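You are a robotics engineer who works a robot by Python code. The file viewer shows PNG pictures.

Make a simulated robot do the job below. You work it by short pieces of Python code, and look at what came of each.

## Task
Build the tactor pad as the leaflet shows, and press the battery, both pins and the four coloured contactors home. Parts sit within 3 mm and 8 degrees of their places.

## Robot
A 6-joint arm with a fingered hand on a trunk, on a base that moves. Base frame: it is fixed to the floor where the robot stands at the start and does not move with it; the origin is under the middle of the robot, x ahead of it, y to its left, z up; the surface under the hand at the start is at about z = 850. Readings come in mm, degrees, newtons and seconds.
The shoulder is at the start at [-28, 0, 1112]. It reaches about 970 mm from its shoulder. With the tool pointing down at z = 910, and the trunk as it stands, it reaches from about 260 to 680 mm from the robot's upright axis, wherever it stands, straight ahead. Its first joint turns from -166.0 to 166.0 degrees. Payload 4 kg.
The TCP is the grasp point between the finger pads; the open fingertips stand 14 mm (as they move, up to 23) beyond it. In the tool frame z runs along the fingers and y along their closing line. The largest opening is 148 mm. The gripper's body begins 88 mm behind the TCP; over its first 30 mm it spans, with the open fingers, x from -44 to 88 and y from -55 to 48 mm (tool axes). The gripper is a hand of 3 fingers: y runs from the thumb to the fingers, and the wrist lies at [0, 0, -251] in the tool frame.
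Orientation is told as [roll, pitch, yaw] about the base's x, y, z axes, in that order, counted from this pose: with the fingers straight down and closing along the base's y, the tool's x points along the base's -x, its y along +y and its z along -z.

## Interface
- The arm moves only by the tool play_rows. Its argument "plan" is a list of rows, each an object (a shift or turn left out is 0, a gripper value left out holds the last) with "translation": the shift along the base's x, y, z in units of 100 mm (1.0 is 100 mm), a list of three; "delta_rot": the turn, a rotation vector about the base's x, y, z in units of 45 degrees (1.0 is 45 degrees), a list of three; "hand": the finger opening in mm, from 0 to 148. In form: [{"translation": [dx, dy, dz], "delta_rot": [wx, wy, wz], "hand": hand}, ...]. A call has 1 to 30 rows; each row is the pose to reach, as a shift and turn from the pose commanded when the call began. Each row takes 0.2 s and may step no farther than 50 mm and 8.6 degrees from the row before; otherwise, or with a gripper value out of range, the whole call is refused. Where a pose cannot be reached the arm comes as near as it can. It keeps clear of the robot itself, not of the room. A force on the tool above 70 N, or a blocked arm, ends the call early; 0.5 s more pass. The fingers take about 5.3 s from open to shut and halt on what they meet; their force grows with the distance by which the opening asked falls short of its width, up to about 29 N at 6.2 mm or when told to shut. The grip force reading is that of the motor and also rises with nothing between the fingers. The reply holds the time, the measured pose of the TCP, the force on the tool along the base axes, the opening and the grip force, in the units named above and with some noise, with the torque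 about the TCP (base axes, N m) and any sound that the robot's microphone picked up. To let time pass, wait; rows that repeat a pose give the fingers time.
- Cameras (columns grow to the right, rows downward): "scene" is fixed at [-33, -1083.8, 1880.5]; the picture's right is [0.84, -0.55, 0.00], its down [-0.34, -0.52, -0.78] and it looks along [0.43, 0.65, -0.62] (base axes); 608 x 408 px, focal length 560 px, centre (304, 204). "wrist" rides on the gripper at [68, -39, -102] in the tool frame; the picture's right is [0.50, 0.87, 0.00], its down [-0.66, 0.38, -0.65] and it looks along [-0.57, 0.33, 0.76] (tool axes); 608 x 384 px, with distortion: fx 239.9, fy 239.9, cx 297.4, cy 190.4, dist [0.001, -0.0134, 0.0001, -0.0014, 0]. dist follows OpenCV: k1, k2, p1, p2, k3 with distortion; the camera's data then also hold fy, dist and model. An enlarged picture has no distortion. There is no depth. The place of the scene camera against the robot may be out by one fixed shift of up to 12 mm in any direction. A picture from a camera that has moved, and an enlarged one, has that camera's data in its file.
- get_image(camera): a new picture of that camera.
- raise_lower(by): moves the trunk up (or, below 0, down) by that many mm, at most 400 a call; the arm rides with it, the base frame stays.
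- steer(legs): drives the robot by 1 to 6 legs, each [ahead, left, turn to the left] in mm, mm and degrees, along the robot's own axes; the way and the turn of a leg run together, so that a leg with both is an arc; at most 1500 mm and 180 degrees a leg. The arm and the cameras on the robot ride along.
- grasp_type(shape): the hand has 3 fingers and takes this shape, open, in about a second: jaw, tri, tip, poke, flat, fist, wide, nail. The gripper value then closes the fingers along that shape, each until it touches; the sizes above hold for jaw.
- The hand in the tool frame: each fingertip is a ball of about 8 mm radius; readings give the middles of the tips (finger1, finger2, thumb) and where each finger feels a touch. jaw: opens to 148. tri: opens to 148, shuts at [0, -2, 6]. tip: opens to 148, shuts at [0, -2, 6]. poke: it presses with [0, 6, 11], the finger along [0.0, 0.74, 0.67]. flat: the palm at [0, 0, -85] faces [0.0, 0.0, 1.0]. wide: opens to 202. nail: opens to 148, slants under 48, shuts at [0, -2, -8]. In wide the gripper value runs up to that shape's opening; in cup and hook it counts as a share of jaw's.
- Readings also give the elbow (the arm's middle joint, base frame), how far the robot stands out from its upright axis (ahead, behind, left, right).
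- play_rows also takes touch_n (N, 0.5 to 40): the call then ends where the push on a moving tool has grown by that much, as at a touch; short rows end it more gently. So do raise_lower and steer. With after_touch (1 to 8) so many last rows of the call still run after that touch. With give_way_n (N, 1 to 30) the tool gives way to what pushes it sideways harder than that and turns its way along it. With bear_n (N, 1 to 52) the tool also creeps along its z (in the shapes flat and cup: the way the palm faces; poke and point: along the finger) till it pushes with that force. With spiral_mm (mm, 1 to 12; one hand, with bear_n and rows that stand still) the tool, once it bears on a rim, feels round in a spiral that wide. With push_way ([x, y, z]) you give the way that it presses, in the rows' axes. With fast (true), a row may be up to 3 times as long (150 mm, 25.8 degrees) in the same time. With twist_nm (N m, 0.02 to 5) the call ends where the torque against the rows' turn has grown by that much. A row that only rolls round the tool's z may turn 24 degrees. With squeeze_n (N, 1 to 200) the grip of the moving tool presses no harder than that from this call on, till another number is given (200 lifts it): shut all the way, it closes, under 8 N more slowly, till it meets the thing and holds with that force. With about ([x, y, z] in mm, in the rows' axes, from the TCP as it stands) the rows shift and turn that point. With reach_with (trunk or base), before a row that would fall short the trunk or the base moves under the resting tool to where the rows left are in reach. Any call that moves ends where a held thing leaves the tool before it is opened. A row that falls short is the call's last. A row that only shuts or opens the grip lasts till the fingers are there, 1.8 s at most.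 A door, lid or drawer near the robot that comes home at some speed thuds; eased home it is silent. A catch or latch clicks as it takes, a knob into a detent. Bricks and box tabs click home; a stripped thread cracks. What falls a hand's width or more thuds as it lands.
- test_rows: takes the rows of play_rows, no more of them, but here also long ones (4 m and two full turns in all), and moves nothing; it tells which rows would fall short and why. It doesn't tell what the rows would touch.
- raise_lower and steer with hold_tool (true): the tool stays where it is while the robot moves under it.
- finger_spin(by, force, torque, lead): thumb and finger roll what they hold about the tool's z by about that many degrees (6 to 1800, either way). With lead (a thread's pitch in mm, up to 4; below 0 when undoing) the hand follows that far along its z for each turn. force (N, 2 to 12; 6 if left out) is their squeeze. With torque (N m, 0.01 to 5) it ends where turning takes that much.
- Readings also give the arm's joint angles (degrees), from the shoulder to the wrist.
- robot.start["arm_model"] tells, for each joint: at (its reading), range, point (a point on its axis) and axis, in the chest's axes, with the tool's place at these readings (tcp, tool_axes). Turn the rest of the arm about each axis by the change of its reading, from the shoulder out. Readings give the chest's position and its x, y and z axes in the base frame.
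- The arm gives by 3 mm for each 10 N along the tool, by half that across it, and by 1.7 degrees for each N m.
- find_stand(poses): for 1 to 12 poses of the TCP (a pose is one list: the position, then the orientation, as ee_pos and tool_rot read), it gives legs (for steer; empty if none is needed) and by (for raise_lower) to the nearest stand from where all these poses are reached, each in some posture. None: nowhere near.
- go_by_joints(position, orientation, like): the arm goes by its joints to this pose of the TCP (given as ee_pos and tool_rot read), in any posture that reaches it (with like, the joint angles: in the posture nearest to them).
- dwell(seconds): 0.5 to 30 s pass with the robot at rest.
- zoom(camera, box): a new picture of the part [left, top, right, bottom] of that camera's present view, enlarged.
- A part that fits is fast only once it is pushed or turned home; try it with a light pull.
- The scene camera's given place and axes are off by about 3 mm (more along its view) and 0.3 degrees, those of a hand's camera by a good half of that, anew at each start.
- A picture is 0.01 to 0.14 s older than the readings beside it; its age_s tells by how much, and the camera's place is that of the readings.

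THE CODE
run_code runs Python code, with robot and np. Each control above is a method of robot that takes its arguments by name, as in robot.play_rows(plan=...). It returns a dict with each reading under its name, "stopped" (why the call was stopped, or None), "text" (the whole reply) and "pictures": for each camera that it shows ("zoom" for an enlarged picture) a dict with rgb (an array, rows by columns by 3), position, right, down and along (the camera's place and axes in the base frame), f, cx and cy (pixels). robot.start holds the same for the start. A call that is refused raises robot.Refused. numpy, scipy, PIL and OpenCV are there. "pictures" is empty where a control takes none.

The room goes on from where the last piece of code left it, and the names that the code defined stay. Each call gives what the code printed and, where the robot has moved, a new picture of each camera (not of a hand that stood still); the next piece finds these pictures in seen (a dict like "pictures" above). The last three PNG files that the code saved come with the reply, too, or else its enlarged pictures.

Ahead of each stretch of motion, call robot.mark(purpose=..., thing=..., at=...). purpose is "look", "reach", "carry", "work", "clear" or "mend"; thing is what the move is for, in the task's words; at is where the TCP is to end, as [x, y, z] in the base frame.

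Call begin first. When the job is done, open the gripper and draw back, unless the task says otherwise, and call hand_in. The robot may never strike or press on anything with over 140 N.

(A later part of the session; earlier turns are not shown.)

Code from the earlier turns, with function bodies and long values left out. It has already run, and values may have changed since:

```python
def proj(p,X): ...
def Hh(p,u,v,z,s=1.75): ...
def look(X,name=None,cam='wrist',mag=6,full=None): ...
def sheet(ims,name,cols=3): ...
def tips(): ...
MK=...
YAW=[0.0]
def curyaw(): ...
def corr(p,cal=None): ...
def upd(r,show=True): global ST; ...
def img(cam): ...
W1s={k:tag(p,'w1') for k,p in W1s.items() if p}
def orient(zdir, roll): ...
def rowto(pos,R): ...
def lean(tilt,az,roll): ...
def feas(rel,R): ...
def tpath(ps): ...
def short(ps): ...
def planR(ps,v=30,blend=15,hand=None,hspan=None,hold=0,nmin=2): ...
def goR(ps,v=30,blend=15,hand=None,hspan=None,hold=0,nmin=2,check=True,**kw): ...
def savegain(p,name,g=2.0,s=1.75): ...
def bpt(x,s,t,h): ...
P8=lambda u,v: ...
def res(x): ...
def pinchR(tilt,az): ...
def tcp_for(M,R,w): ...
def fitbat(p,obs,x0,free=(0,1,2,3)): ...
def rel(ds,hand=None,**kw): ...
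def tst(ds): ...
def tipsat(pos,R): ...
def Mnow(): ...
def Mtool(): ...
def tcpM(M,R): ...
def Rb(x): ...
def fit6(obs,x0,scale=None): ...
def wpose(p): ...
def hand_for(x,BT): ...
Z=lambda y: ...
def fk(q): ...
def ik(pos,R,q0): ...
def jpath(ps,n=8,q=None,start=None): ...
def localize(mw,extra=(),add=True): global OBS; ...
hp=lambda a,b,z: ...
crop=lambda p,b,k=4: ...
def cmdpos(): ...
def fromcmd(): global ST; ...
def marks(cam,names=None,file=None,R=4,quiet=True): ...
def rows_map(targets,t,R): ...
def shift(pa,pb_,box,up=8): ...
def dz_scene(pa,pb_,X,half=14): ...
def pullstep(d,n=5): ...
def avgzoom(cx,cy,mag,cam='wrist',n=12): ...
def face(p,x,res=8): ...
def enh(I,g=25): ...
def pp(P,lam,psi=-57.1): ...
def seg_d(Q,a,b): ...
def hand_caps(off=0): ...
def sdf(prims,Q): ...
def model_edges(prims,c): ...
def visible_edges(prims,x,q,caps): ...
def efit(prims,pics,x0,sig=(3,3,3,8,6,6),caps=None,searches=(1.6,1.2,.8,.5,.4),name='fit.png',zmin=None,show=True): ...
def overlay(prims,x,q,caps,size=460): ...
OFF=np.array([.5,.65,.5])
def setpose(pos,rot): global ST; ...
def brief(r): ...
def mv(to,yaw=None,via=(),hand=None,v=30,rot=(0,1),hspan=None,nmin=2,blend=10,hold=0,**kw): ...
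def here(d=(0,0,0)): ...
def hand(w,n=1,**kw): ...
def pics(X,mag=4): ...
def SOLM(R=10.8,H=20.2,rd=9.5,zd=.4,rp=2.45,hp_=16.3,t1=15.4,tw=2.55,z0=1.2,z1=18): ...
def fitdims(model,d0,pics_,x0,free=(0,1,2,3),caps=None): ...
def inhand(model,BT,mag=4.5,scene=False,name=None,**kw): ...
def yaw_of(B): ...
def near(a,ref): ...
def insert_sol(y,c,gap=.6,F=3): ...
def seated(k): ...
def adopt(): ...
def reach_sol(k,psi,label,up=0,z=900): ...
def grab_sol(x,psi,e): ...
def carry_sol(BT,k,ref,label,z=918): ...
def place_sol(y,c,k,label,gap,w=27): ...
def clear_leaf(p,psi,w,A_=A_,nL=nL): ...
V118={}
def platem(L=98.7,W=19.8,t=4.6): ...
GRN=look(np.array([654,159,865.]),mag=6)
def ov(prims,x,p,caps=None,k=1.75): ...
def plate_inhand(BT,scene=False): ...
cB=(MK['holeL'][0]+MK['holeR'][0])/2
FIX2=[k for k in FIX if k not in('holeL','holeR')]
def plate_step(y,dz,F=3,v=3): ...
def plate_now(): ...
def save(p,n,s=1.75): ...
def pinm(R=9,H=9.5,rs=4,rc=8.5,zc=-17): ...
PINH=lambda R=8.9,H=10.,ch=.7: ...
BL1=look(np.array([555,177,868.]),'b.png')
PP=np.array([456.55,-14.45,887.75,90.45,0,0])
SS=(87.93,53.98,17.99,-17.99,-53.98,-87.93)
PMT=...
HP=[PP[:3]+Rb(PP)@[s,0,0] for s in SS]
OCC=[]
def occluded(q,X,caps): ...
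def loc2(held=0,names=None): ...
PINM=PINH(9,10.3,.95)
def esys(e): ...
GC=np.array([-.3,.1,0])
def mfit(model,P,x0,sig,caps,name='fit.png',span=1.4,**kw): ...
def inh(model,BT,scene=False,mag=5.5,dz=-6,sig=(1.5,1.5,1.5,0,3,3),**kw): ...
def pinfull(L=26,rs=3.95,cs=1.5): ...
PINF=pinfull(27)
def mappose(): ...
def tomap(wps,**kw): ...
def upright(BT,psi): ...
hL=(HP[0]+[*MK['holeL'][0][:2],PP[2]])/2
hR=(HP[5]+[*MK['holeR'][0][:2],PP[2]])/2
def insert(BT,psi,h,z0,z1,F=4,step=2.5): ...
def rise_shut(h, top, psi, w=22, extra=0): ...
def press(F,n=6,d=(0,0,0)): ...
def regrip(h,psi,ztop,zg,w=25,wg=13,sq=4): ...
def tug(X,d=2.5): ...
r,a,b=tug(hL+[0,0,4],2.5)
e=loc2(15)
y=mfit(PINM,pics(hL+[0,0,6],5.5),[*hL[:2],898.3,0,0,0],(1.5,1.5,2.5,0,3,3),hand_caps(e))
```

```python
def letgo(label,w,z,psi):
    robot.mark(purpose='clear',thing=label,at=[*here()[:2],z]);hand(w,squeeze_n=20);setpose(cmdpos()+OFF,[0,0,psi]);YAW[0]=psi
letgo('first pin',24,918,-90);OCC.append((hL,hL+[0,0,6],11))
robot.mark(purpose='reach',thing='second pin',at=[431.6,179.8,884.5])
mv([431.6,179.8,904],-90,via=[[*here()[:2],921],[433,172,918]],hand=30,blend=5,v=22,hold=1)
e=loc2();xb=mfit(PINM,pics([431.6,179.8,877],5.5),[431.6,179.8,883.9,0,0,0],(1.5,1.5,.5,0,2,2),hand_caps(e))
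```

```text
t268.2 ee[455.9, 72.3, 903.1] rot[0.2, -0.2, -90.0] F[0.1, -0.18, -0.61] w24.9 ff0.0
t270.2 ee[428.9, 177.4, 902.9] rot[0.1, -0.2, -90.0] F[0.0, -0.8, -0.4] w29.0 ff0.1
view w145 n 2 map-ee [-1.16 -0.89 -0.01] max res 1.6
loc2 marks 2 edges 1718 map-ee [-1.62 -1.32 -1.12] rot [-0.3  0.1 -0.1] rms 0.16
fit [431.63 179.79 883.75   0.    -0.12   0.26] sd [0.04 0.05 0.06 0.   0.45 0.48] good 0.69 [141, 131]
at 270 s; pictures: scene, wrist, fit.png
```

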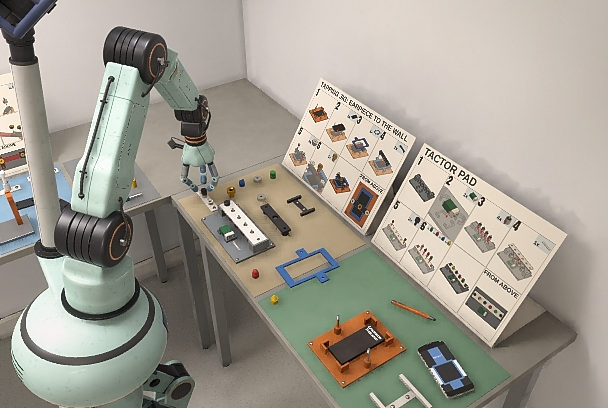

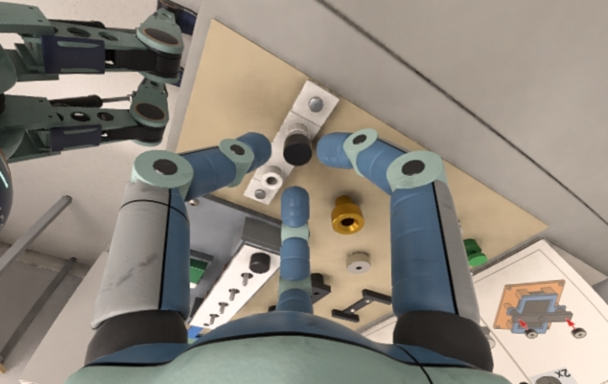

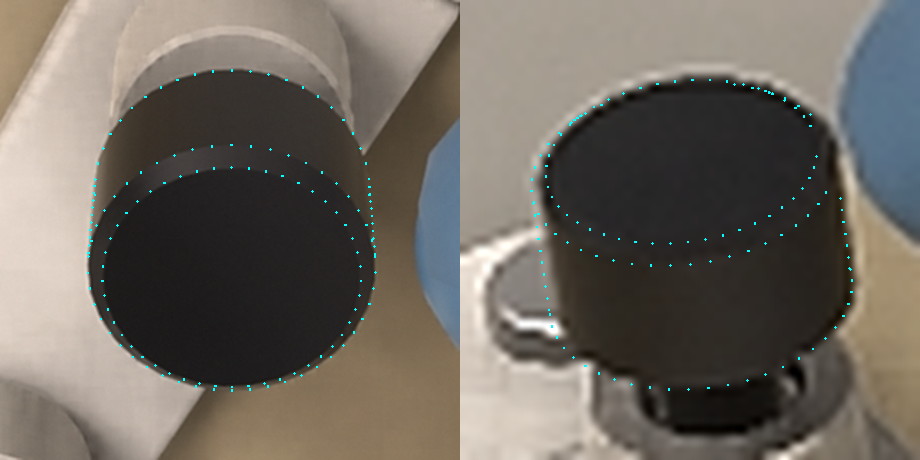

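```python
GC=np.array([-.1,.5,0])
mv(xb[:3]+[.2,-.1,.6]-esys(e)-Z(-90).apply(GC),-90,v=9)
r=hand(13,3,squeeze_n=4.5)
y,BT=inh(PINM,(GC+[0,0,0],np.eye(3)))
assert efit.good>.5 and r['finger_force']>2 and BT[0][2]>-2.8
robot.mark(purpose='carry',thing='second pin',at=[*HP[5][:2],905])
tt=HP[5]+[0,0,27+4]-Z(-90).apply(BT[0]+BT[1]@[0,0,-27]+[0,0,27])
r=mv(tt,-90,via=[[*here()[:2],934],[*tt[:2],933]],v=20,blend=5,hold=1)
e=loc2(28);y,BT=inh(PINF,BT,True,dz=-14,mag=5);print('tip-hole',y[:3]+Rb(y)@[0,0,-27]-HP[5])
```

```text
e [-1.62 -1.32 -1.12] cmd-based [ 0.42  0.23 -0.07]
t271.1 ee[431.7, 180.2, 883.1] rot[0.1, -0.2, -90.0] F[-0.2, -0.3, 0.4] w29.0 ff0.1
t272.3 ee[431.7, 180.2, 883.3] rot[0.1, -0.2, -90.0] F[-0.28, 0.01, -0.21] w16.4 ff4.8 touch: [[8.3, 5.9, 5.2], [-7.6, 4.9, 6.5], [0.3, -9.1, 4.8]]
fit [432.61 180.16 885.37 -90.     0.63  -0.84] sd [0.18 0.34 0.51 0.   0.78 0.95] good 0.86 [81]
  in hand [-0.02  0.69  0.43] [-0.84  0.63 -0.  ]
t277.4 ee[456.5, -103.5, 917.8] rot[0.1, -0.2, -90.0] F[0.0, 0.6, 0.0] w16.4 ff3.8 touch: [[8.3, 4.9, 5.3], [-8.7, 4.5, 5.6], [-0.2, -9.1, 5.6]]
view w148 n 2 map-ee [ 0.15 -0.27 -0.12] max res 1.9
loc2 marks 2 edges 131 map-ee [ 0.24 -0.16 -0.63] rot [-0.09  0.08 -0.  ] rms 0.49
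fit [ 457.63 -102.37  918.68  -89.95   -0.39    0.51] sd [0.05 0.05 0.05 0.   0.19 0.19] good 0.79 [118, 166]
  in hand [-0.49  0.44  0.99] [ 0.42 -0.34  0.  ]
tip-hole [ 0.63 -0.18  3.93]
at 277 s; pictures: scene, wrist, fit.png
```

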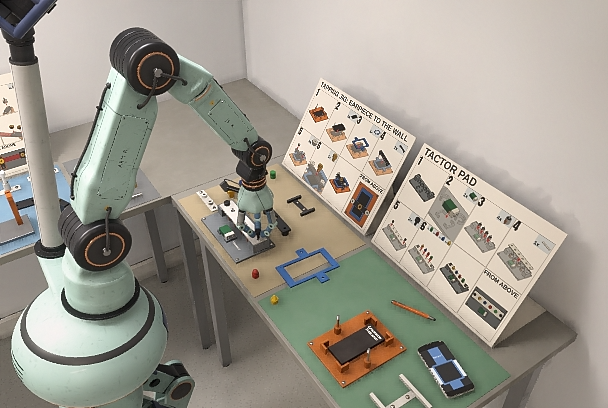

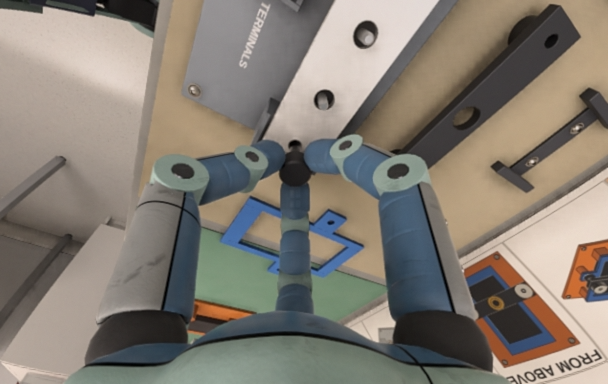

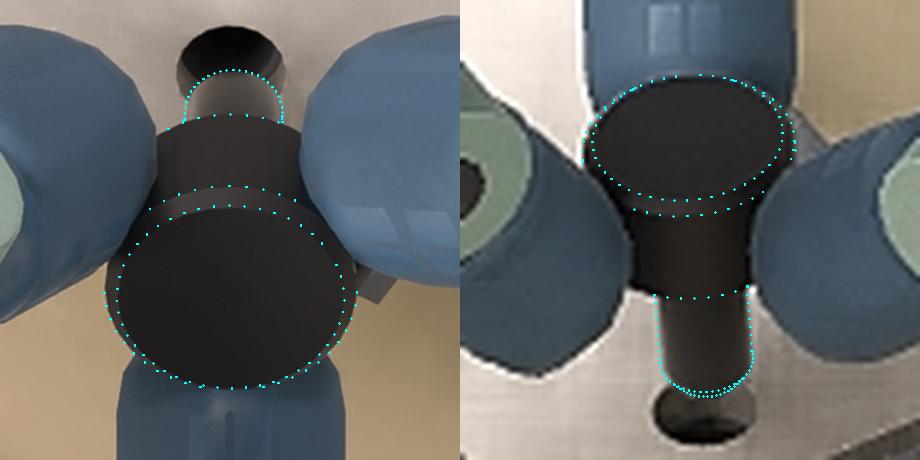

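```python
r=insert(BT,-90,hR,917.4,905.2,F=7)
e=loc2(28);y,BT=inh(PINF,BT,True,dz=-10,mag=5,zmin=888);print('top-hole',y[:3]-hR)
```

```text
t279.2 ee[456.0, -102.8, 904.8] rot[-0.5, 0.1, -90.0] F[-0.6, -1.1, 3.1] w16.9 ff4.3 touch: [[7.9, 5.2, 5.7], [-8.4, 3.8, 4.9], [0.7, -10.2, 5.1]]
view w149 n 2 map-ee [0.05 0.08 1.  ] max res 0.9
loc2 marks 2 edges 218 map-ee [ 0.29  0.07 -0.06] rot [-0.3   0.18  0.03] rms 0.72
fit [ 456.46 -102.78  906.66  -89.9     1.23    0.57] sd [0.06 0.05 0.06 0.   0.47 0.61] good 0.78 [86, 95]
  in hand [0.05 0.16 1.92] [0.78 1.32 0.01]
top-hole [-0.54 -0.29 18.91]
at 279 s; pictures: scene, wrist, fit.png
```

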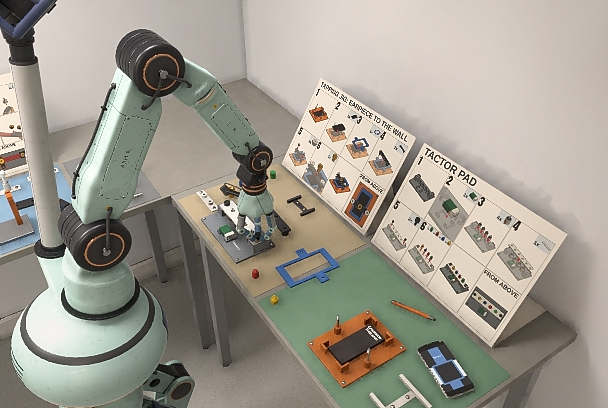

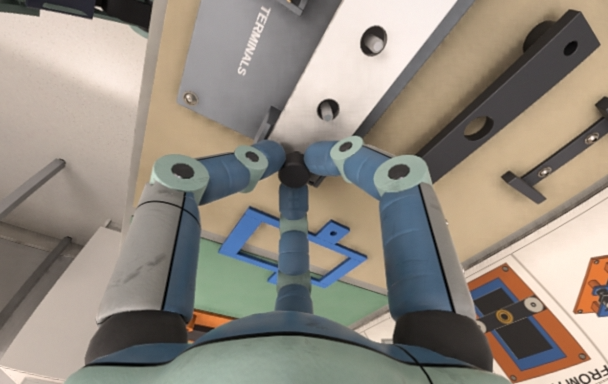

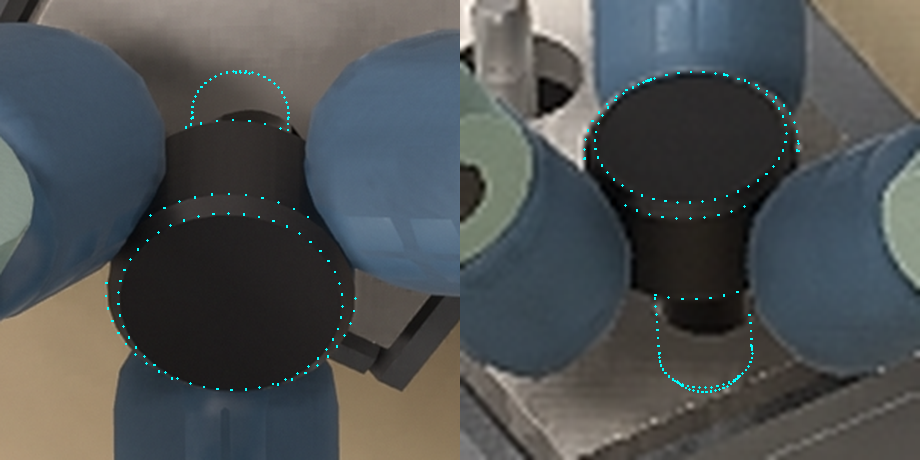

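```python
robot.mark(purpose='work',thing='second pin',at=[hR[0],hR[1],912])
adopt();hR2=hR+[-.25,-.15,0]
r=rise_shut(hR2,906.6,-90,extra=-.5)
e=loc2(28);d=hR2-(tips()+e).mean(0);print(d);d=np.clip(d*.6,-1,1)
r=press(26,9,(d[0],d[1],0))
e=loc2(28);y=mfit(PINF,pics(hR+[0,0,10],5.5),[*hR[:2],898.3,0,0,0],(1.5,1.5,2.5,0,3,3),hand_caps(e),zmin=888);print(y[:3]-hR)
```

```text
t280.3 ee[455.8, -102.8, 903.5] rot[-0.5, 0.1, -90.0] F[0.11, -0.01, 1.23] w22.1 ff0.0
t283.0 ee[455.4, -103.5, 923.8] rot[-0.5, 0.1, -90.0] F[0.19, 0.59, 1.24] w0.1 ff2.9
view w152 n 3 map-ee [ 0.45  0.86 -0.3 ] max res 0.8
loc2 marks 3 edges 144 map-ee [ 0.5   0.91 -0.6 ] rot [-0.05  0.07  0.02] rms 0.44
[  0.71   0.5  -28.31]
t284.9 ee[457.1, -101.7, 913.7] rot[0.0, 0.4, -90.0] F[0.92, 4.94, 17.9] w0.1 ff4.9 touch: [[4.3, 2.2, 12.4], -, [-1.6, -3.9, 12.4]] heard: snap
['heard: snap'] [[7.2, 5.3, 6.4], [-6.0, 3.8, 6.5], [-0.1, -6.3, 6.4]]
view w153 n 3 map-ee [-0.36  0.89 -0.3 ] max res 2.2
loc2 marks 3 edges 126 map-ee [-0.24  0.99 -0.7 ] rot [-0.09  0.07 -0.03] rms 0.52
fit [ 456.92 -102.72  898.09   -0.      0.99    0.23] sd [0.24 0.29 0.19 0.   1.57 2.48] good 0.66 [5, 39]
[-0.08 -0.24 10.34]
at 285 s; pictures: scene, wrist, fit.png
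```

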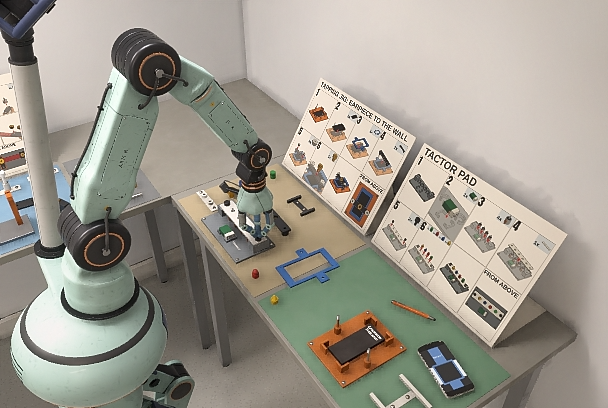

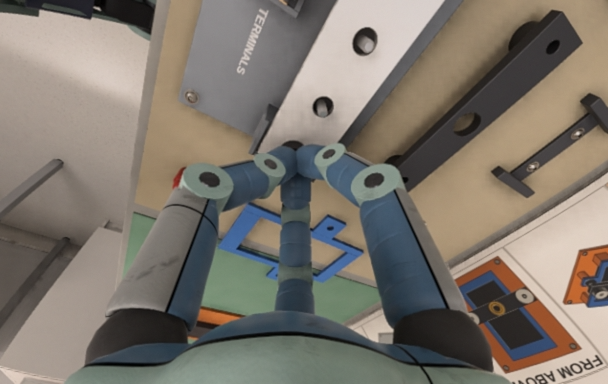

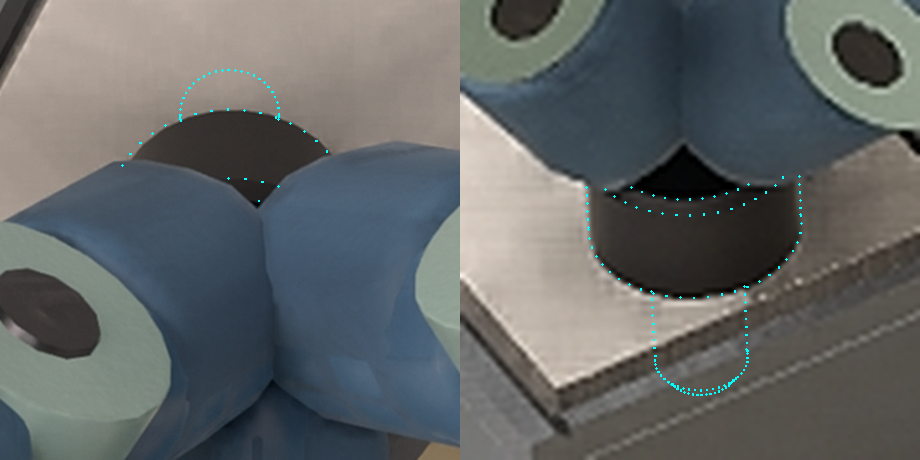

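```python
r=regrip(hR2,-90,898.2,903.0)
r,a,b=tug(hR+[0,0,4],2.5)
e=loc2(15);y=mfit(PINM,pics(hR+[0,0,6],5.5),[*hR[:2],898.3,0,0,0],(1.5,1.5,2.5,0,3,3),hand_caps(e));print(y[:3]-hR)
CX={'yellow':[398,-280],'red':[402,-181],'blue':[555,177],'green':[654,159]};SC={};ims=[]
for k,xy in CX.items():
    X=np.array([*xy,865.]);p=SC[k]=look(X,None,'scene');u,v=np.round(proj(corr(p),X)).astype(int);ims.append(crop(p,(u-35,v-40,u+35,v+35),6))
sheet(ims,'b.png',4)
```

```text
t287.0 ee[457.0, -103.3, 902.6] rot[-0.2, 0.2, -90.0] F[0.0, -0.8, 0.4] w24.5 ff0.0
t288.2 ee[457.2, -103.4, 902.7] rot[-0.2, 0.2, -90.0] F[0.33, 0.12, 0.23] w14.3 ff4.0 touch: [[9.1, 6.1, 6.3], [-6.9, 6.1, 5.4], [0.3, -7.5, 6.7]]
t289.3 ee[456.1, -104.0, 903.9] rot[-0.2, 0.2, -90.0] F[0.1, -0.26, -2.32] w14.0 ff4.4 touch: [[8.7, 5.6, 6.5], [-6.6, 4.8, 6.3], [0.9, -8.2, 6.9]]
view w156 n 2 map-ee [-0.44 -0.39 -2.24] max res 2.0
loc2 marks 2 edges 256 map-ee [ 0.3  -0.89 -3.3 ] rot [-0.    0.41  0.01] rms 0.65
fit [ 457.13 -102.37  897.87   -0.      0.17    0.49] sd [0.11 0.07 0.1  0.   0.91 0.64] good 0.77 [48, 39]
[ 0.13  0.11 10.12]
at 289 s; pictures: scene, wrist, a.png, fit.png, b.png
```

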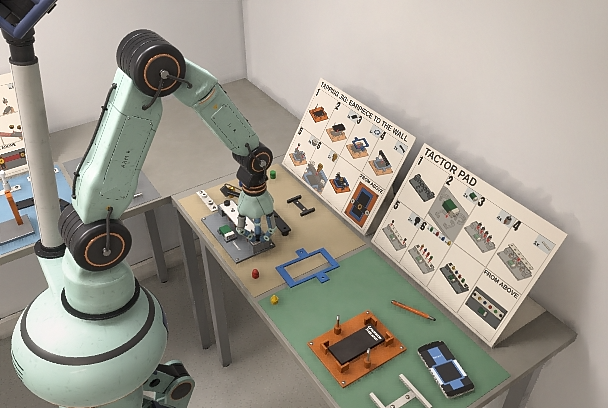

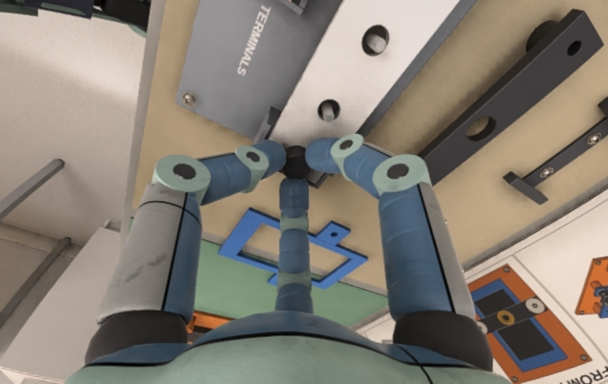

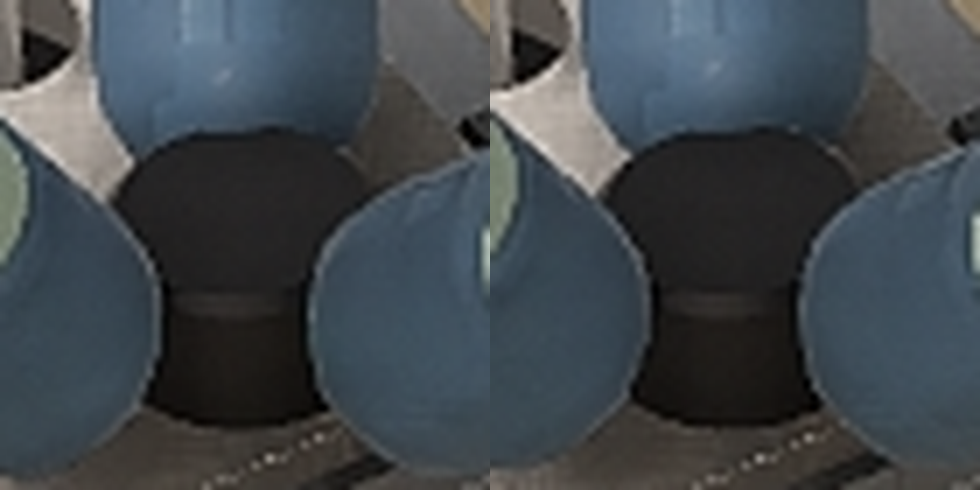

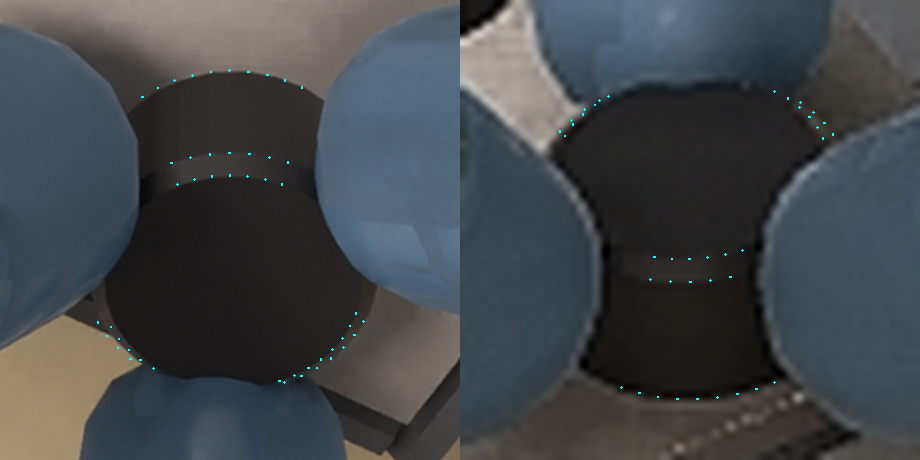

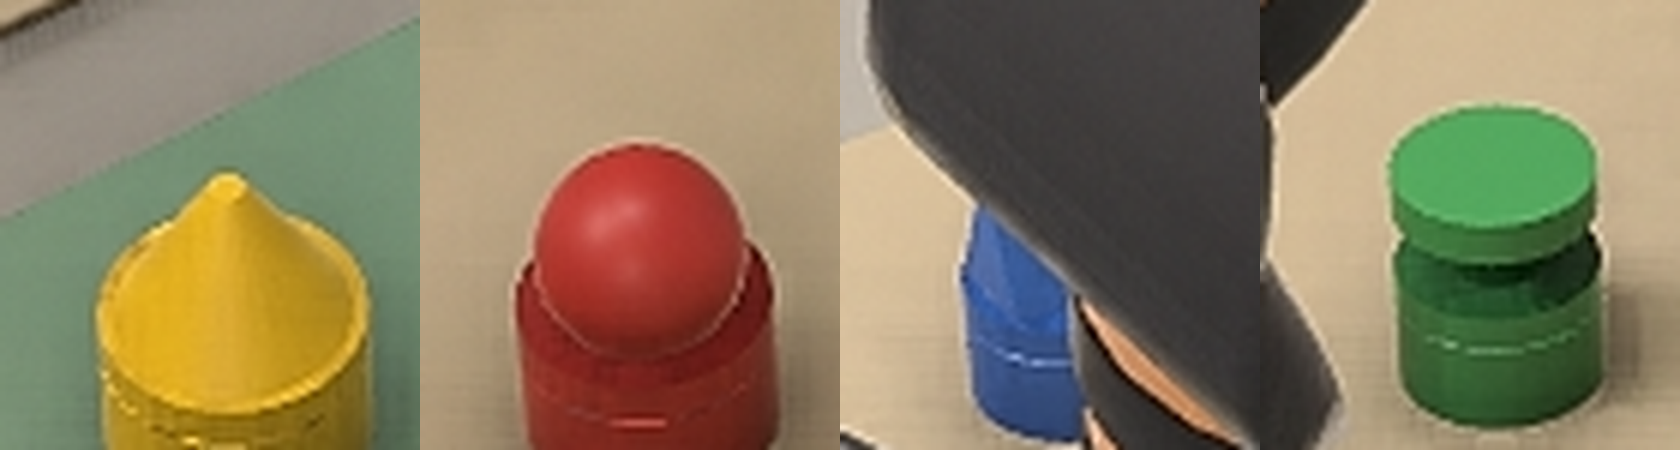

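```python
def body(R,H): return [('cyl',R,0,H),('circ',R,0),('circ',R,H)]
def m_yellow(R=9,H=14,rc=8,T=26,rt=1.2): return body(R,H)+[('cone',rc,H,T,rt),('circ',rc,H+.01),('circ',rt,T)]
def m_red(R=9,H=14,rb=7.5,zb=20): return body(R,H)+[('ball',rb,zb)]
def m_green(R=9,H=14,z1=21,T=25): return body(R,H)+[('cyl',4,H,z1),('cyl',R,z1,T),('circ',R,z1),('circ',R,T)]
def m_blue(R=9,H=14,a=7,b=5,T=26,t=.9):
    L=[]
    for s in(1,-1):
        L+=[('line',(-a,s*b,H+.02),(a,s*b,H+.02)),('line',(-a,s*t,T),(a,s*t,T)),('line',(s*a,-b,H+.02),(s*a,b,H+.02)),('line',(s*a,-t,T),(s*a,t,T))]+[('line',(s*a,k*b,H),(s*a,k*t,T)) for k in(1,-1)]
    return body(R,H)+L+[('wedge',a,b,t,H,T)]
def ck(k,uv):
    p=SC[k];X=np.array([*CX[k],865.]);u,v=np.round(proj(corr(p),X)).astype(int);return (u-35+uv[0]/6)*1.75,(v-40+uv[1]/6)*1.75
for k,uv,z in [('yellow',(233,313),867.5),('red',(222,248),873.5),('green',(233,166),878.5)]: print(k,Hh(SC[k],*ck(k,uv),z))
print(Hh(BL1,493,297,867.5),Hh(BL1,510,343,879.5),Hh(BL1,498,432,879.5))
```

```text
yellow [ 394.95 -288.12  867.5 ]
red [ 398.6  -189.62  873.5 ]
green [651.9  150.82 878.5 ]
[549.64 172.8  867.5 ] [539.57 172.23 879.5 ] [553.5  172.33 879.5 ]
at 289 s; pictures: none, as the robot has not moved
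```

```python
sdf0=sdf
def sdf(prims,Q):
    d=sdf0(prims,Q)
    for p in prims:
        if p[0]=='wedge':
            _,a,b,t,H,T=p;w=b+(t-b)*(Q[...,2]-H)/(T-H)
            d=np.minimum(d,np.max([np.abs(Q[...,0])-a,(np.abs(Q[...,1])-w)*.9,H-Q[...,2],Q[...,2]-T],axis=0))
    return d
X0={'yellow':[394.95,-288.1],'red':[398.6,-189.6],'green':[651.9,150.8],'blue':[548.5,172.5]}
MF={'yellow':m_yellow,'red':m_red,'green':m_green,'blue':m_blue}
D0={'yellow':dict(R=9,H=14,rc=8,T=26,rt=1.2),'red':dict(R=9,H=14,rb=7.3,zb=20),'green':dict(R=9,H=14,z1=21,T=25),'blue':dict(R=9,H=14,a=7,b=5,T=25,t=.9)}
XC={};ims=[]
for k in X0:
    P={'yellow':[SC[k]],'red':[SC[k]],'green':[SC[k],GRN],'blue':[BL1]}[k];x=np.array([*X0[k],853.5,0,0,0]);d=D0[k]
    for it in range(2):
        x=mfit(MF[k](**d),P,x,(2,2,0,5 if k=='blue' else 0,0,0),None,name=None)
        x,d=fitdims(MF[k],d,P,x,free=(0,1,3) if k=='blue' else (0,1))
    D0[k]=d;XC[k]=x;ims+=[overlay(MF[k](**d),x,corr(p),None) for p in P]
sheet(ims,'fit.png',3)
```

```text
fit [ 395.  -287.7  853.5    0.     0.    -0. ] sd [0.04 0.05 0.   0.   0.   0.  ] good 0.83 [213]
[ 395.25 -287.4   853.5     0.      0.     -0.  ] {'R': np.float64(8.9), 'H': np.float64(13.5), 'rc': np.float64(8.95), 'T': np.float64(25.75), 'rt': np.float64(1.1)}
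fit [ 395.66 -286.55  852.4     0.      0.      0.  ] sd [0.04 0.05 0.   0.   0.   0.  ] good 0.83 [211]
[ 395.76 -286.5   852.4     0.      0.      0.  ] {'R': np.float64(8.85), 'H': np.float64(13.4), 'rc': np.float64(8.95), 'T': np.float64(25.7), 'rt': np.float64(1.15)}
fit [ 398.16 -189.85  854.6     0.     -0.     -0.  ] sd [0.07 0.11 0.   0.   0.   0.  ] good 0.52 [138]
[ 398.36 -189.6   854.6     0.     -0.     -0.  ] {'R': np.float64(8.85), 'H': np.float64(14.4), 'rb': np.float64(6.75), 'zb': np.float64(19.9)}
fit [ 398.27 -189.75  854.59    0.      0.     -0.  ] sd [0.06 0.08 0.   0.   0.   0.  ] good 0.70 [141]
[ 398.62 -189.    854.59    0.      0.     -0.  ] {'R': np.float64(8.85), 'H': np.float64(13.75), 'rb': np.float64(6.75), 'zb': np.float64(19.3)}
fit [652.65 152.54 852.41  -0.    -0.    -0.  ] sd [0.04 0.05 0.   0.   0.   0.  ] good 0.48 [175, 172]
[652.5  152.74 852.41  -0.    -0.    -0.  ] {'R': np.float64(8.75), 'H': np.float64(15.05), 'z1': np.float64(20.8), 'T': np.float64(24.85)}
fit [652.53 152.7  852.41  -0.    -0.    -0.  ] sd [0.03 0.04 0.   0.   0.   0.  ] good 0.67 [174, 171]
[652.58 152.85 852.41  -0.    -0.    -0.  ] {'R': np.float64(8.75), 'H': np.float64(14.95), 'z1': np.float64(20.7), 'T': np.float64(24.75)}
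fit [548.66 172.32 854.41   0.15   0.     0.  ] sd [0.11 0.03 0.   0.38 0.   0.  ] good 0.52 [225]
[548.16 172.52 854.41   0.15   0.     0.  ] {'R': np.float64(8.65), 'H': np.float64(14.4), 'a': np.float64(7.1), 'b': np.float64(4.75), 'T': np.float64(23.95), 't': np.float64(1.0)}
fit [546.88 172.35 855.32   0.08   0.    -0.  ] sd [0.07 0.02 0.   0.28 0.   0.  ] good 0.86 [217]
[546.93 172.35 855.32   0.08   0.    -0.  ] {'R': np.float64(8.6), 'H': np.float64(14.4), 'a': np.float64(7.1), 'b': np.float64(4.7), 'T': np.float64(23.85), 't': np.float64(1.0)}
at 289 s; pictures: fit.png
```

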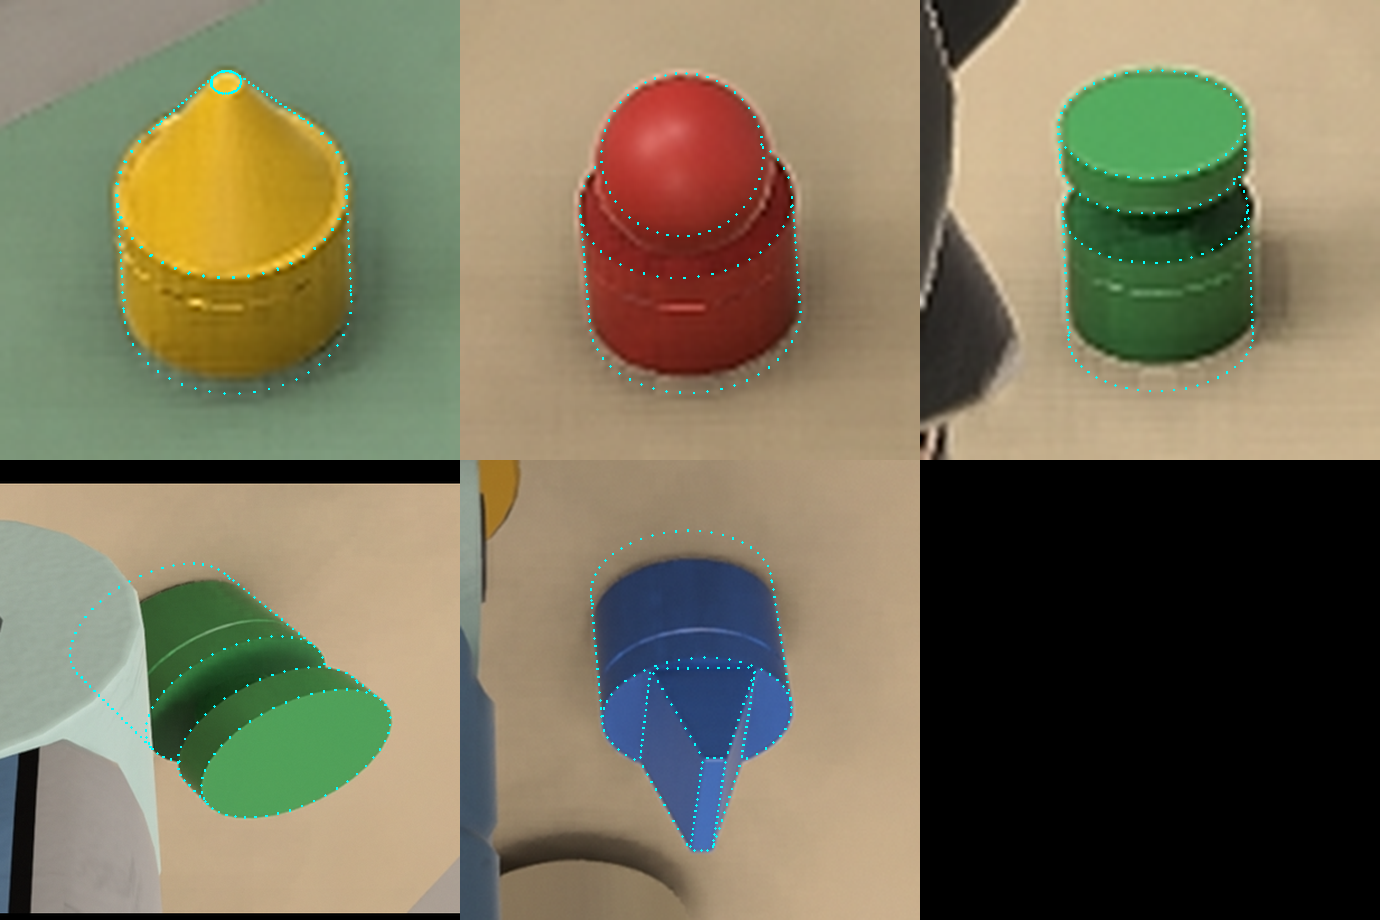

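```python
print(type(W1s),list(W1s) if isinstance(W1s,dict) else len(W1s))
D0={'yellow':dict(R=8.8,H=11.8,rc=8,T=23.5,rt=1.15),'red':dict(R=8.8,H=11.8,rb=7.2,zb=17),'green':dict(R=8.8,H=11.8,z1=17.6,T=21.7),'blue':dict(R=8.75,H=11.8,a=7.1,b=4.8,T=21.6,t=1)}
x=np.array([652.58,152.85,855.5,0,0,0]);P=[SC['green'],GRN]
x=efit(m_green(**D0['green']),P,x,(2,2,2,0,0,0),name=None);x,d=fitdims(m_green,D0['green'],P,x,free=(0,1,2));D0['green']=d;XC['green']=x
ims=[overlay(m_green(**d),x,corr(p),None) for p in P]
for k,xy in(('yellow',(395.3,-287)),('red',(399.5,-187.5)),('blue',(551.5,172.5))):
    P=[BL1] if k=='blue' else [SC[k]];q=corr(P[0]);dH={'yellow':13.4,'red':13.75,'blue':14.4}[k]-11.8
    X=XC[k][:3]+[0,0,dH];v=X-q['position'];X=q['position']+v*(x[2]-q['position'][2])/v[2]
    xx=efit(MF[k](**D0[k]),P,[*X,0,0,0],(2,2,0,5 if k=='blue' else 0,0,0),name=None);xx,d=fitdims(MF[k],D0[k],P,xx,free=(0,1,3) if k=='blue' else (0,1));D0[k]=d;XC[k]=xx;ims+=[overlay(MF[k](**d),xx,corr(p),None) for p in P]
ims.append(overlay(m_red(**D0['red']),XC['red'],corr(V118['red'][0]),None))
sheet(ims,'fit.png',3)
```

```text
<class 'dict'> ['blue', 'green', 'pinA', 'hold', 'r12', 'r34']
fit [653.33 153.95 854.53  -0.    -0.     0.  ] sd [0.19 0.32 0.28 0.   0.   0.  ] good 0.77 [167, 165]
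[653.33 154.05 854.43  -0.    -0.     0.  ] {'R': np.float64(8.8), 'H': np.float64(11.85), 'z1': np.float64(17.65), 'T': np.float64(21.7)}
fit [ 395.5  -286.63  854.43   -0.      0.      0.  ] sd [0.04 0.05 0.   0.   0.   0.  ] good 0.74 [211]
[ 395.65 -286.63  854.43   -0.      0.      0.  ] {'R': np.float64(8.95), 'H': np.float64(11.6), 'rc': np.float64(9.0), 'T': np.float64(23.75), 'rt': np.float64(1.15)}
fit [ 399.44 -187.33  854.43   -0.     -0.      0.  ] sd [0.06 0.08 0.   0.   0.   0.  ] good 0.76 [134]
[ 399.44 -187.33  854.43   -0.     -0.      0.  ] {'R': np.float64(8.9), 'H': np.float64(11.9), 'rb': np.float64(6.9), 'zb': np.float64(17.25)}
fit [551.89 173.11 854.43  -0.08  -0.     0.  ] sd [0.07 0.02 0.   0.28 0.   0.  ] good 0.88 [212]
[552.04 173.11 854.43  -0.08  -0.     0.  ] {'R': np.float64(8.8), 'H': np.float64(11.7), 'a': np.float64(7.15), 'b': np.float64(4.85), 'T': np.float64(21.35), 't': np.float64(1.05)}
at 289 s; pictures: fit.png
```

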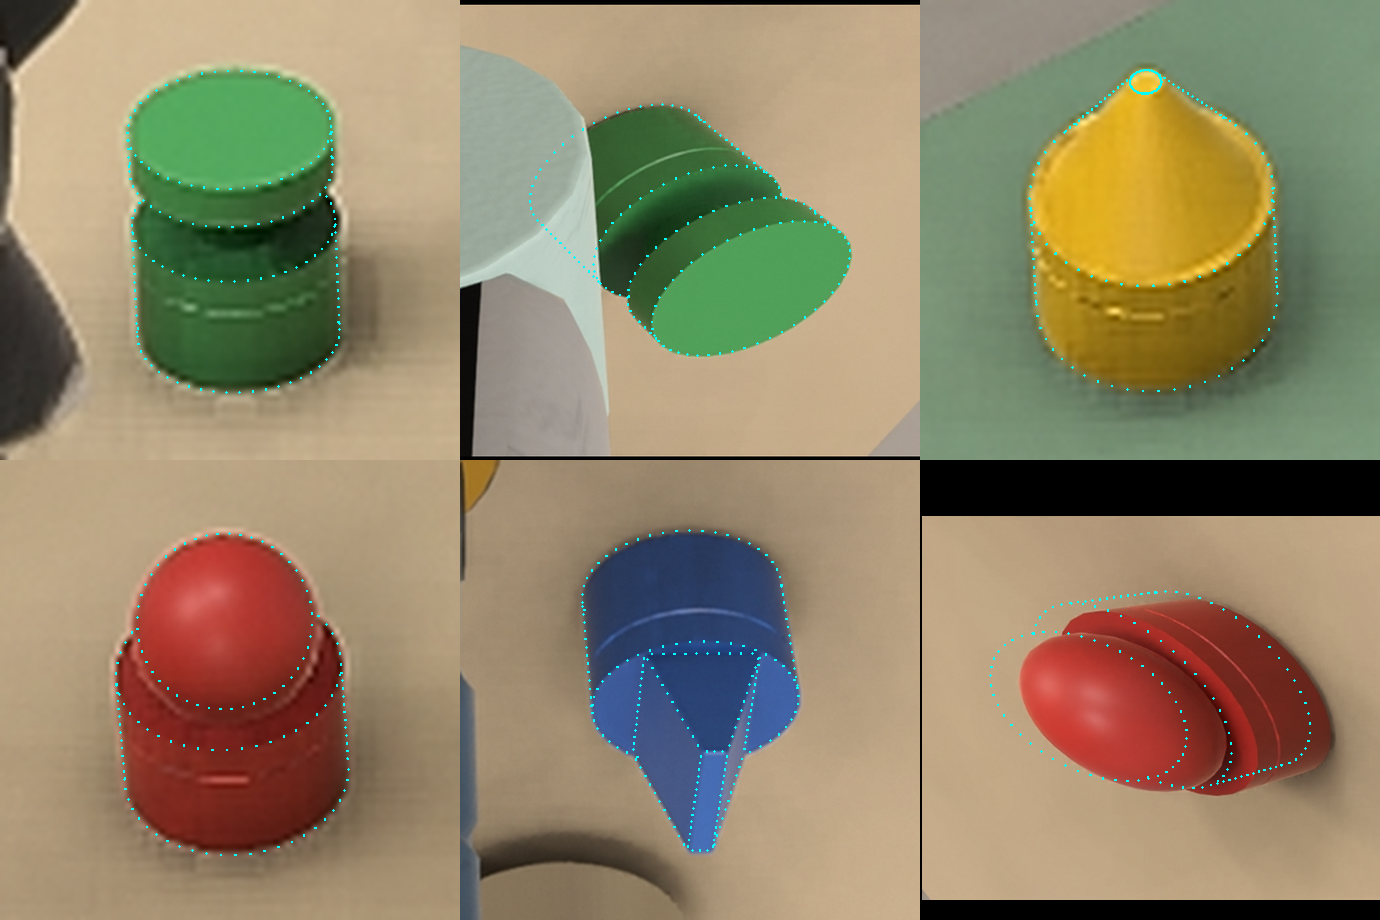

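```python
D0['yellow'].update(R=8.8,H=11.8,rc=8.0);D0['red'].update(R=8.8,H=11.8,rb=7.15,zb=16.9)
CM={k:MF[k](**D0[k])+[('circ',8.8,8.)] for k in MF}
letgo('second pin',23,921,-90);OCC.append((hR,hR+[0,0,6],11))
def reach_c(k,psi,zc=921):
    g=XC[k];robot.mark(purpose='reach',thing=k+' contactor',at=[g[0],g[1],869]);u=here()[:2]-g[:2];u/=np.linalg.norm(u)
    mv([g[0],g[1],897],psi,via=[[*here()[:2],zc],[*(g[:2]+4*u),917]],hand=30,blend=5,v=28,rot=(.15,.9),hspan=.25,hold=1)
    e=loc2();x=mfit(CM[k],pics(g[:3]+[0,0,10],5.5),g,(1.5,1.5,1,4 if k=='blue' else 0,0,0),hand_caps(e));return x,e
x,e=reach_c('green',-75,924)
```

```text
t290.3 ee[455.1, -103.2, 903.8] rot[-0.2, 0.2, -90.0] F[-0.23, -0.04, -0.79] w22.3 ff0.0
t294.4 ee[651.4, 154.3, 897.4] rot[0.0, 0.2, -75.1] F[0.0, 0.5, 0.3] w28.8 ff0.1
view w158 n 5 map-ee [-1.43  0.04  0.27] max res 7.3
Traceback (most recent call last):
  File "code158", line 8, in <module>
    x,e=reach_c('green',-75,924)
        ~~~~~~~^^^^^^^^^^^^^^^^^
  File "code158", line 7, in reach_c
    e=loc2();x=mfit(CM[k],pics(g[:3]+[0,0,10],5.5),g,(1.5,1.5,1,4 if k=='blue' else 0,0,0),hand_caps(e));return x,e
  File "code137", line 15, in loc2
    efit(PMT,P,PP,(1.5,1.5,1.5,.4,.3,.3),hand_caps(e),name=None,show=False,searches=(2.,1.4,.8,.5));R=Rb(PP);M=[]
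    ~~~~^^^^^^^^^^^^^^^^^^^^^^^^^^^^^^^^^^^^^^^^^^^^^^^^^^^^^^^^^^^^^^^^^^^^^^^^^^^^^^^^^^^^^^^^^^^
ValueError: need at least one array to concatenate
at 294 s; pictures: scene, wrist, 1810_zoom.png, 1811_zoom.png, 1812_zoom.png
```

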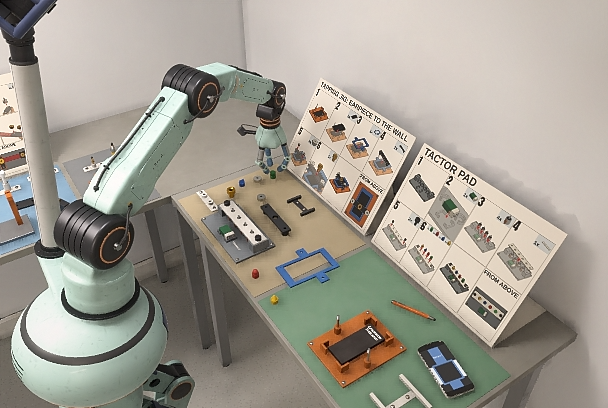

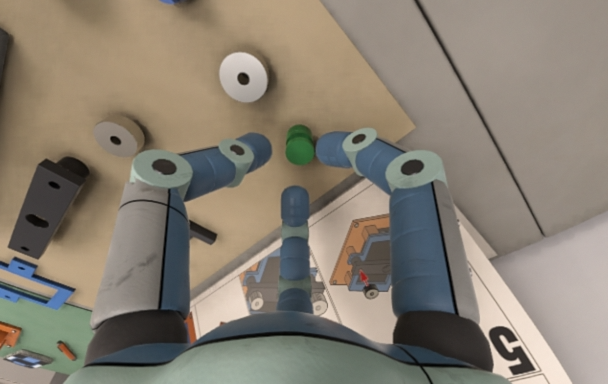

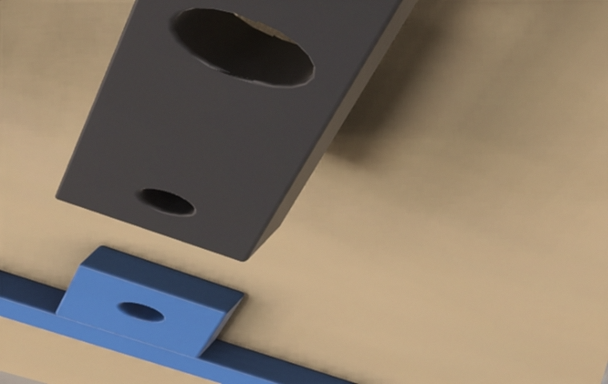

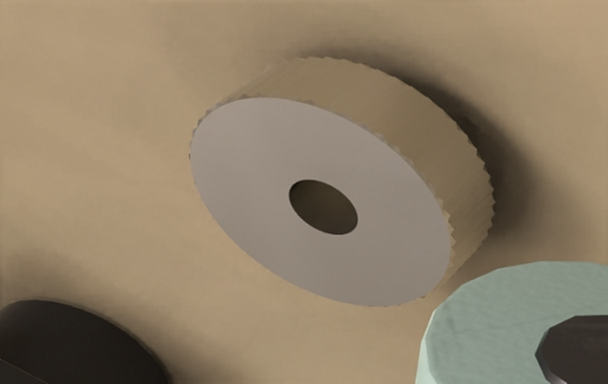

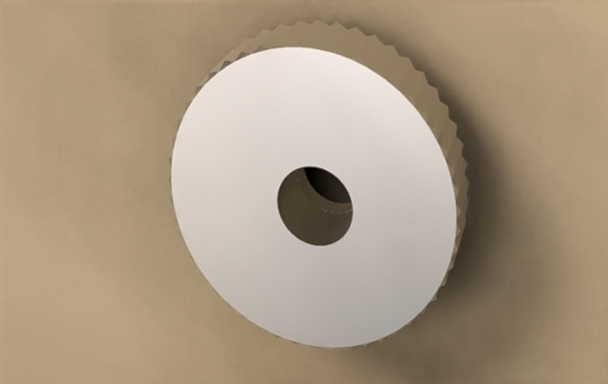

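```python
def loc(held=0):
    try: return loc2(held)
    except (ValueError,IndexError): return localize(marks('wrist',FIX2),add=False)
sp=look(cB+[0,0,5],None,'scene');capsP=[(np.array(a,float),np.array(b,float),r) for a,b,r in OCC]
ys=efit(PMT,[sp],PP,(1,1,0,1,0,0),None,name=None);print(ys-PP)
PLG=[('cyl',2.55,-9,-1),('cone',2.55,-1,0,1.7),('circ',1.7,0)];PT={}
for i,k in enumerate(['r1','r2','r3','r4']):
    yy=efit(PLG,[sp],[*HP[i+1][:2],897.8,0,0,0],(1,1,0,0,0,0),None,name=None,show=False);PT[k]=yy[:3];print(k,yy[:3],efit.good,yy[:2]-MK[k][0][:2])
ov(PMT,ys,sp).save('a.png')
e=loc();g=XC['green'];x=mfit(CM['green'],pics(g[:3]+[0,0,10],5.5),g,(1.5,1.5,1,0,0,0),hand_caps(e))
```

```text
fit [456.66 -14.69 887.75  90.26   0.    -0.  ] sd [0.02 0.04 0.   0.02 0.   0.  ] good 0.81 [836]
[ 0.11 -0.24  0.   -0.19  0.   -0.  ]
r1 [455.61  38.42 897.8 ] 0.8857142857142857 [-0.15 -0.68]
r2 [455.51   2.74 897.8 ] 0.8714285714285714 [-0.45 -0.43]
r3 [456.47 -33.49 897.8 ] 0.9571428571428572 [ 0.23 -0.77]
r4 [456.   -69.35 897.8 ] 0.9142857142857143 [-0.53 -0.73]
view w158 n 5 map-ee [-1.42  0.02  0.23] max res 7.0
view w158 n 5 map-ee [-1.42  0.03  0.23] max res 7.1
fit [654.69 156.24 852.51  -0.    -0.     0.  ] sd [0.03 0.03 0.05 0.   0.   0.  ] good 0.75 [173, 194]
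at 294 s; pictures: a.png, fit.png
```

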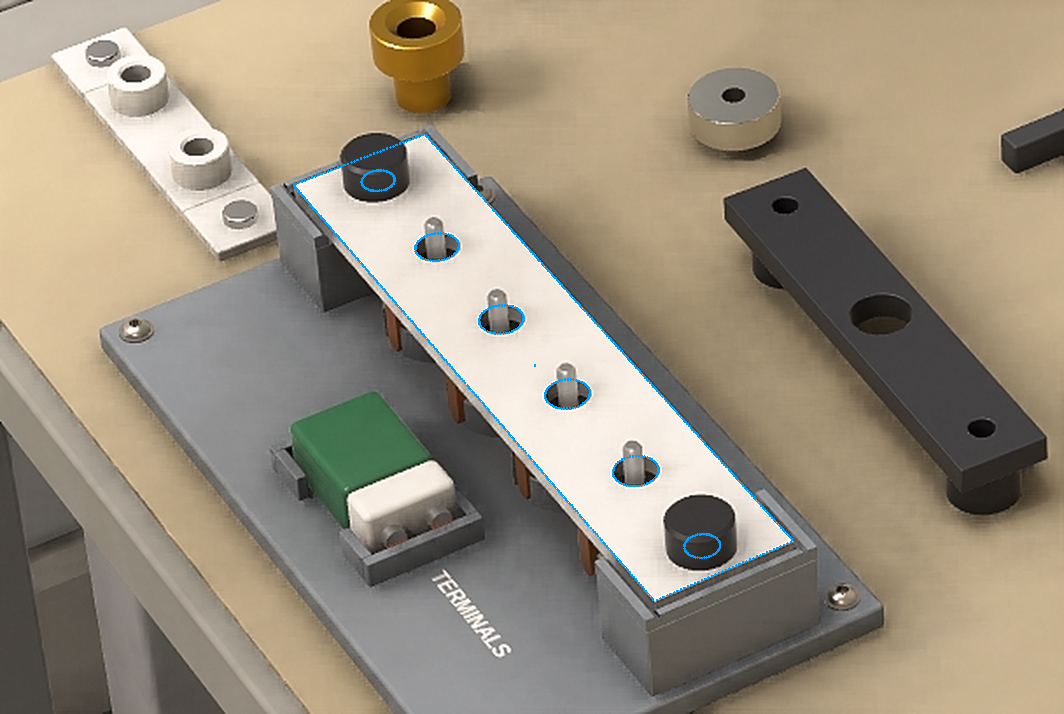

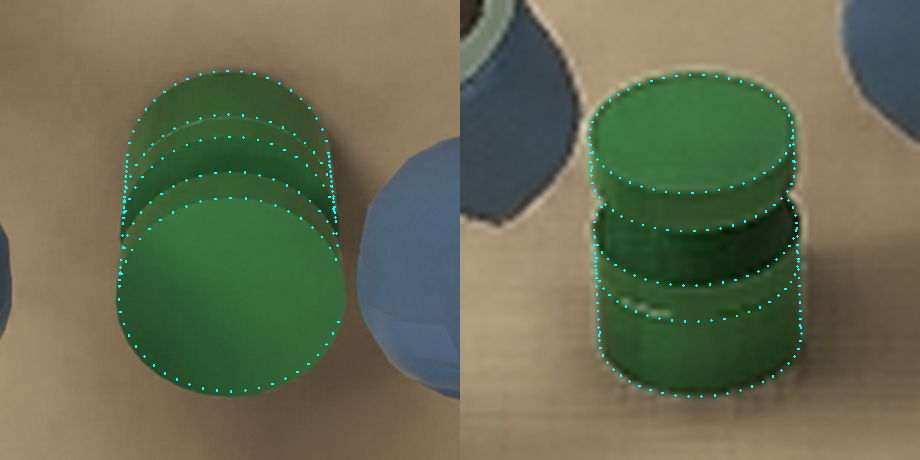

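```python
PP=ys.copy();HP=[PP[:3]+Rb(PP)@[s,0,0] for s in SS]
for k in PT: PT[k]=PT[k]+[.2,.4,-.35]
GC=np.array([-.2,.3,0])
def grab_c(k,x,psi,e,zb=None,sq=4):
    zb=x[2] if zb is None else zb
    mv(np.array([x[0],x[1],zb+15.])-esys(e)-Z(psi).apply(GC),psi,v=8)
    r=hand(13,3,squeeze_n=sq)
    y,B=inh(CM[k],(GC+[0,0,-14.8],Z(x[3]-psi).as_matrix()),dz=12,sig=(1.5,1.5,1.5,4 if k=='blue' else 0,2,2));return B,r
BT,r=grab_c('green',x,-75,e,852.8)
```

```text
e [-1.42  0.03  0.23] cmd-based [0.15 0.05 0.02]
t295.9 ee[654.7, 155.6, 867.7] rot[0.0, 0.2, -75.1] F[0.2, 0.2, 0.8] w29.1 ff0.1 touch: [-, [-20.1, 7.3, 15.0], -]
t297.0 ee[654.6, 156.0, 867.7] rot[0.0, 0.2, -75.1] F[-0.13, 0.09, 0.33] w17.1 ff3.7 touch: [[6.7, 3.5, 5.9], [-8.6, 4.2, 6.5], [-0.8, -8.6, 5.9]]
fit [654.38 156.71 855.3    0.    -1.99  -1.74] sd [0.21 0.21 0.29 0.   0.44 0.44] good 0.99 [106]
  in hand [ -0.94  -0.48 -12.38] [-1.74 -1.99 75.  ]
at 297 s; pictures: scene, wrist, fit.png
```

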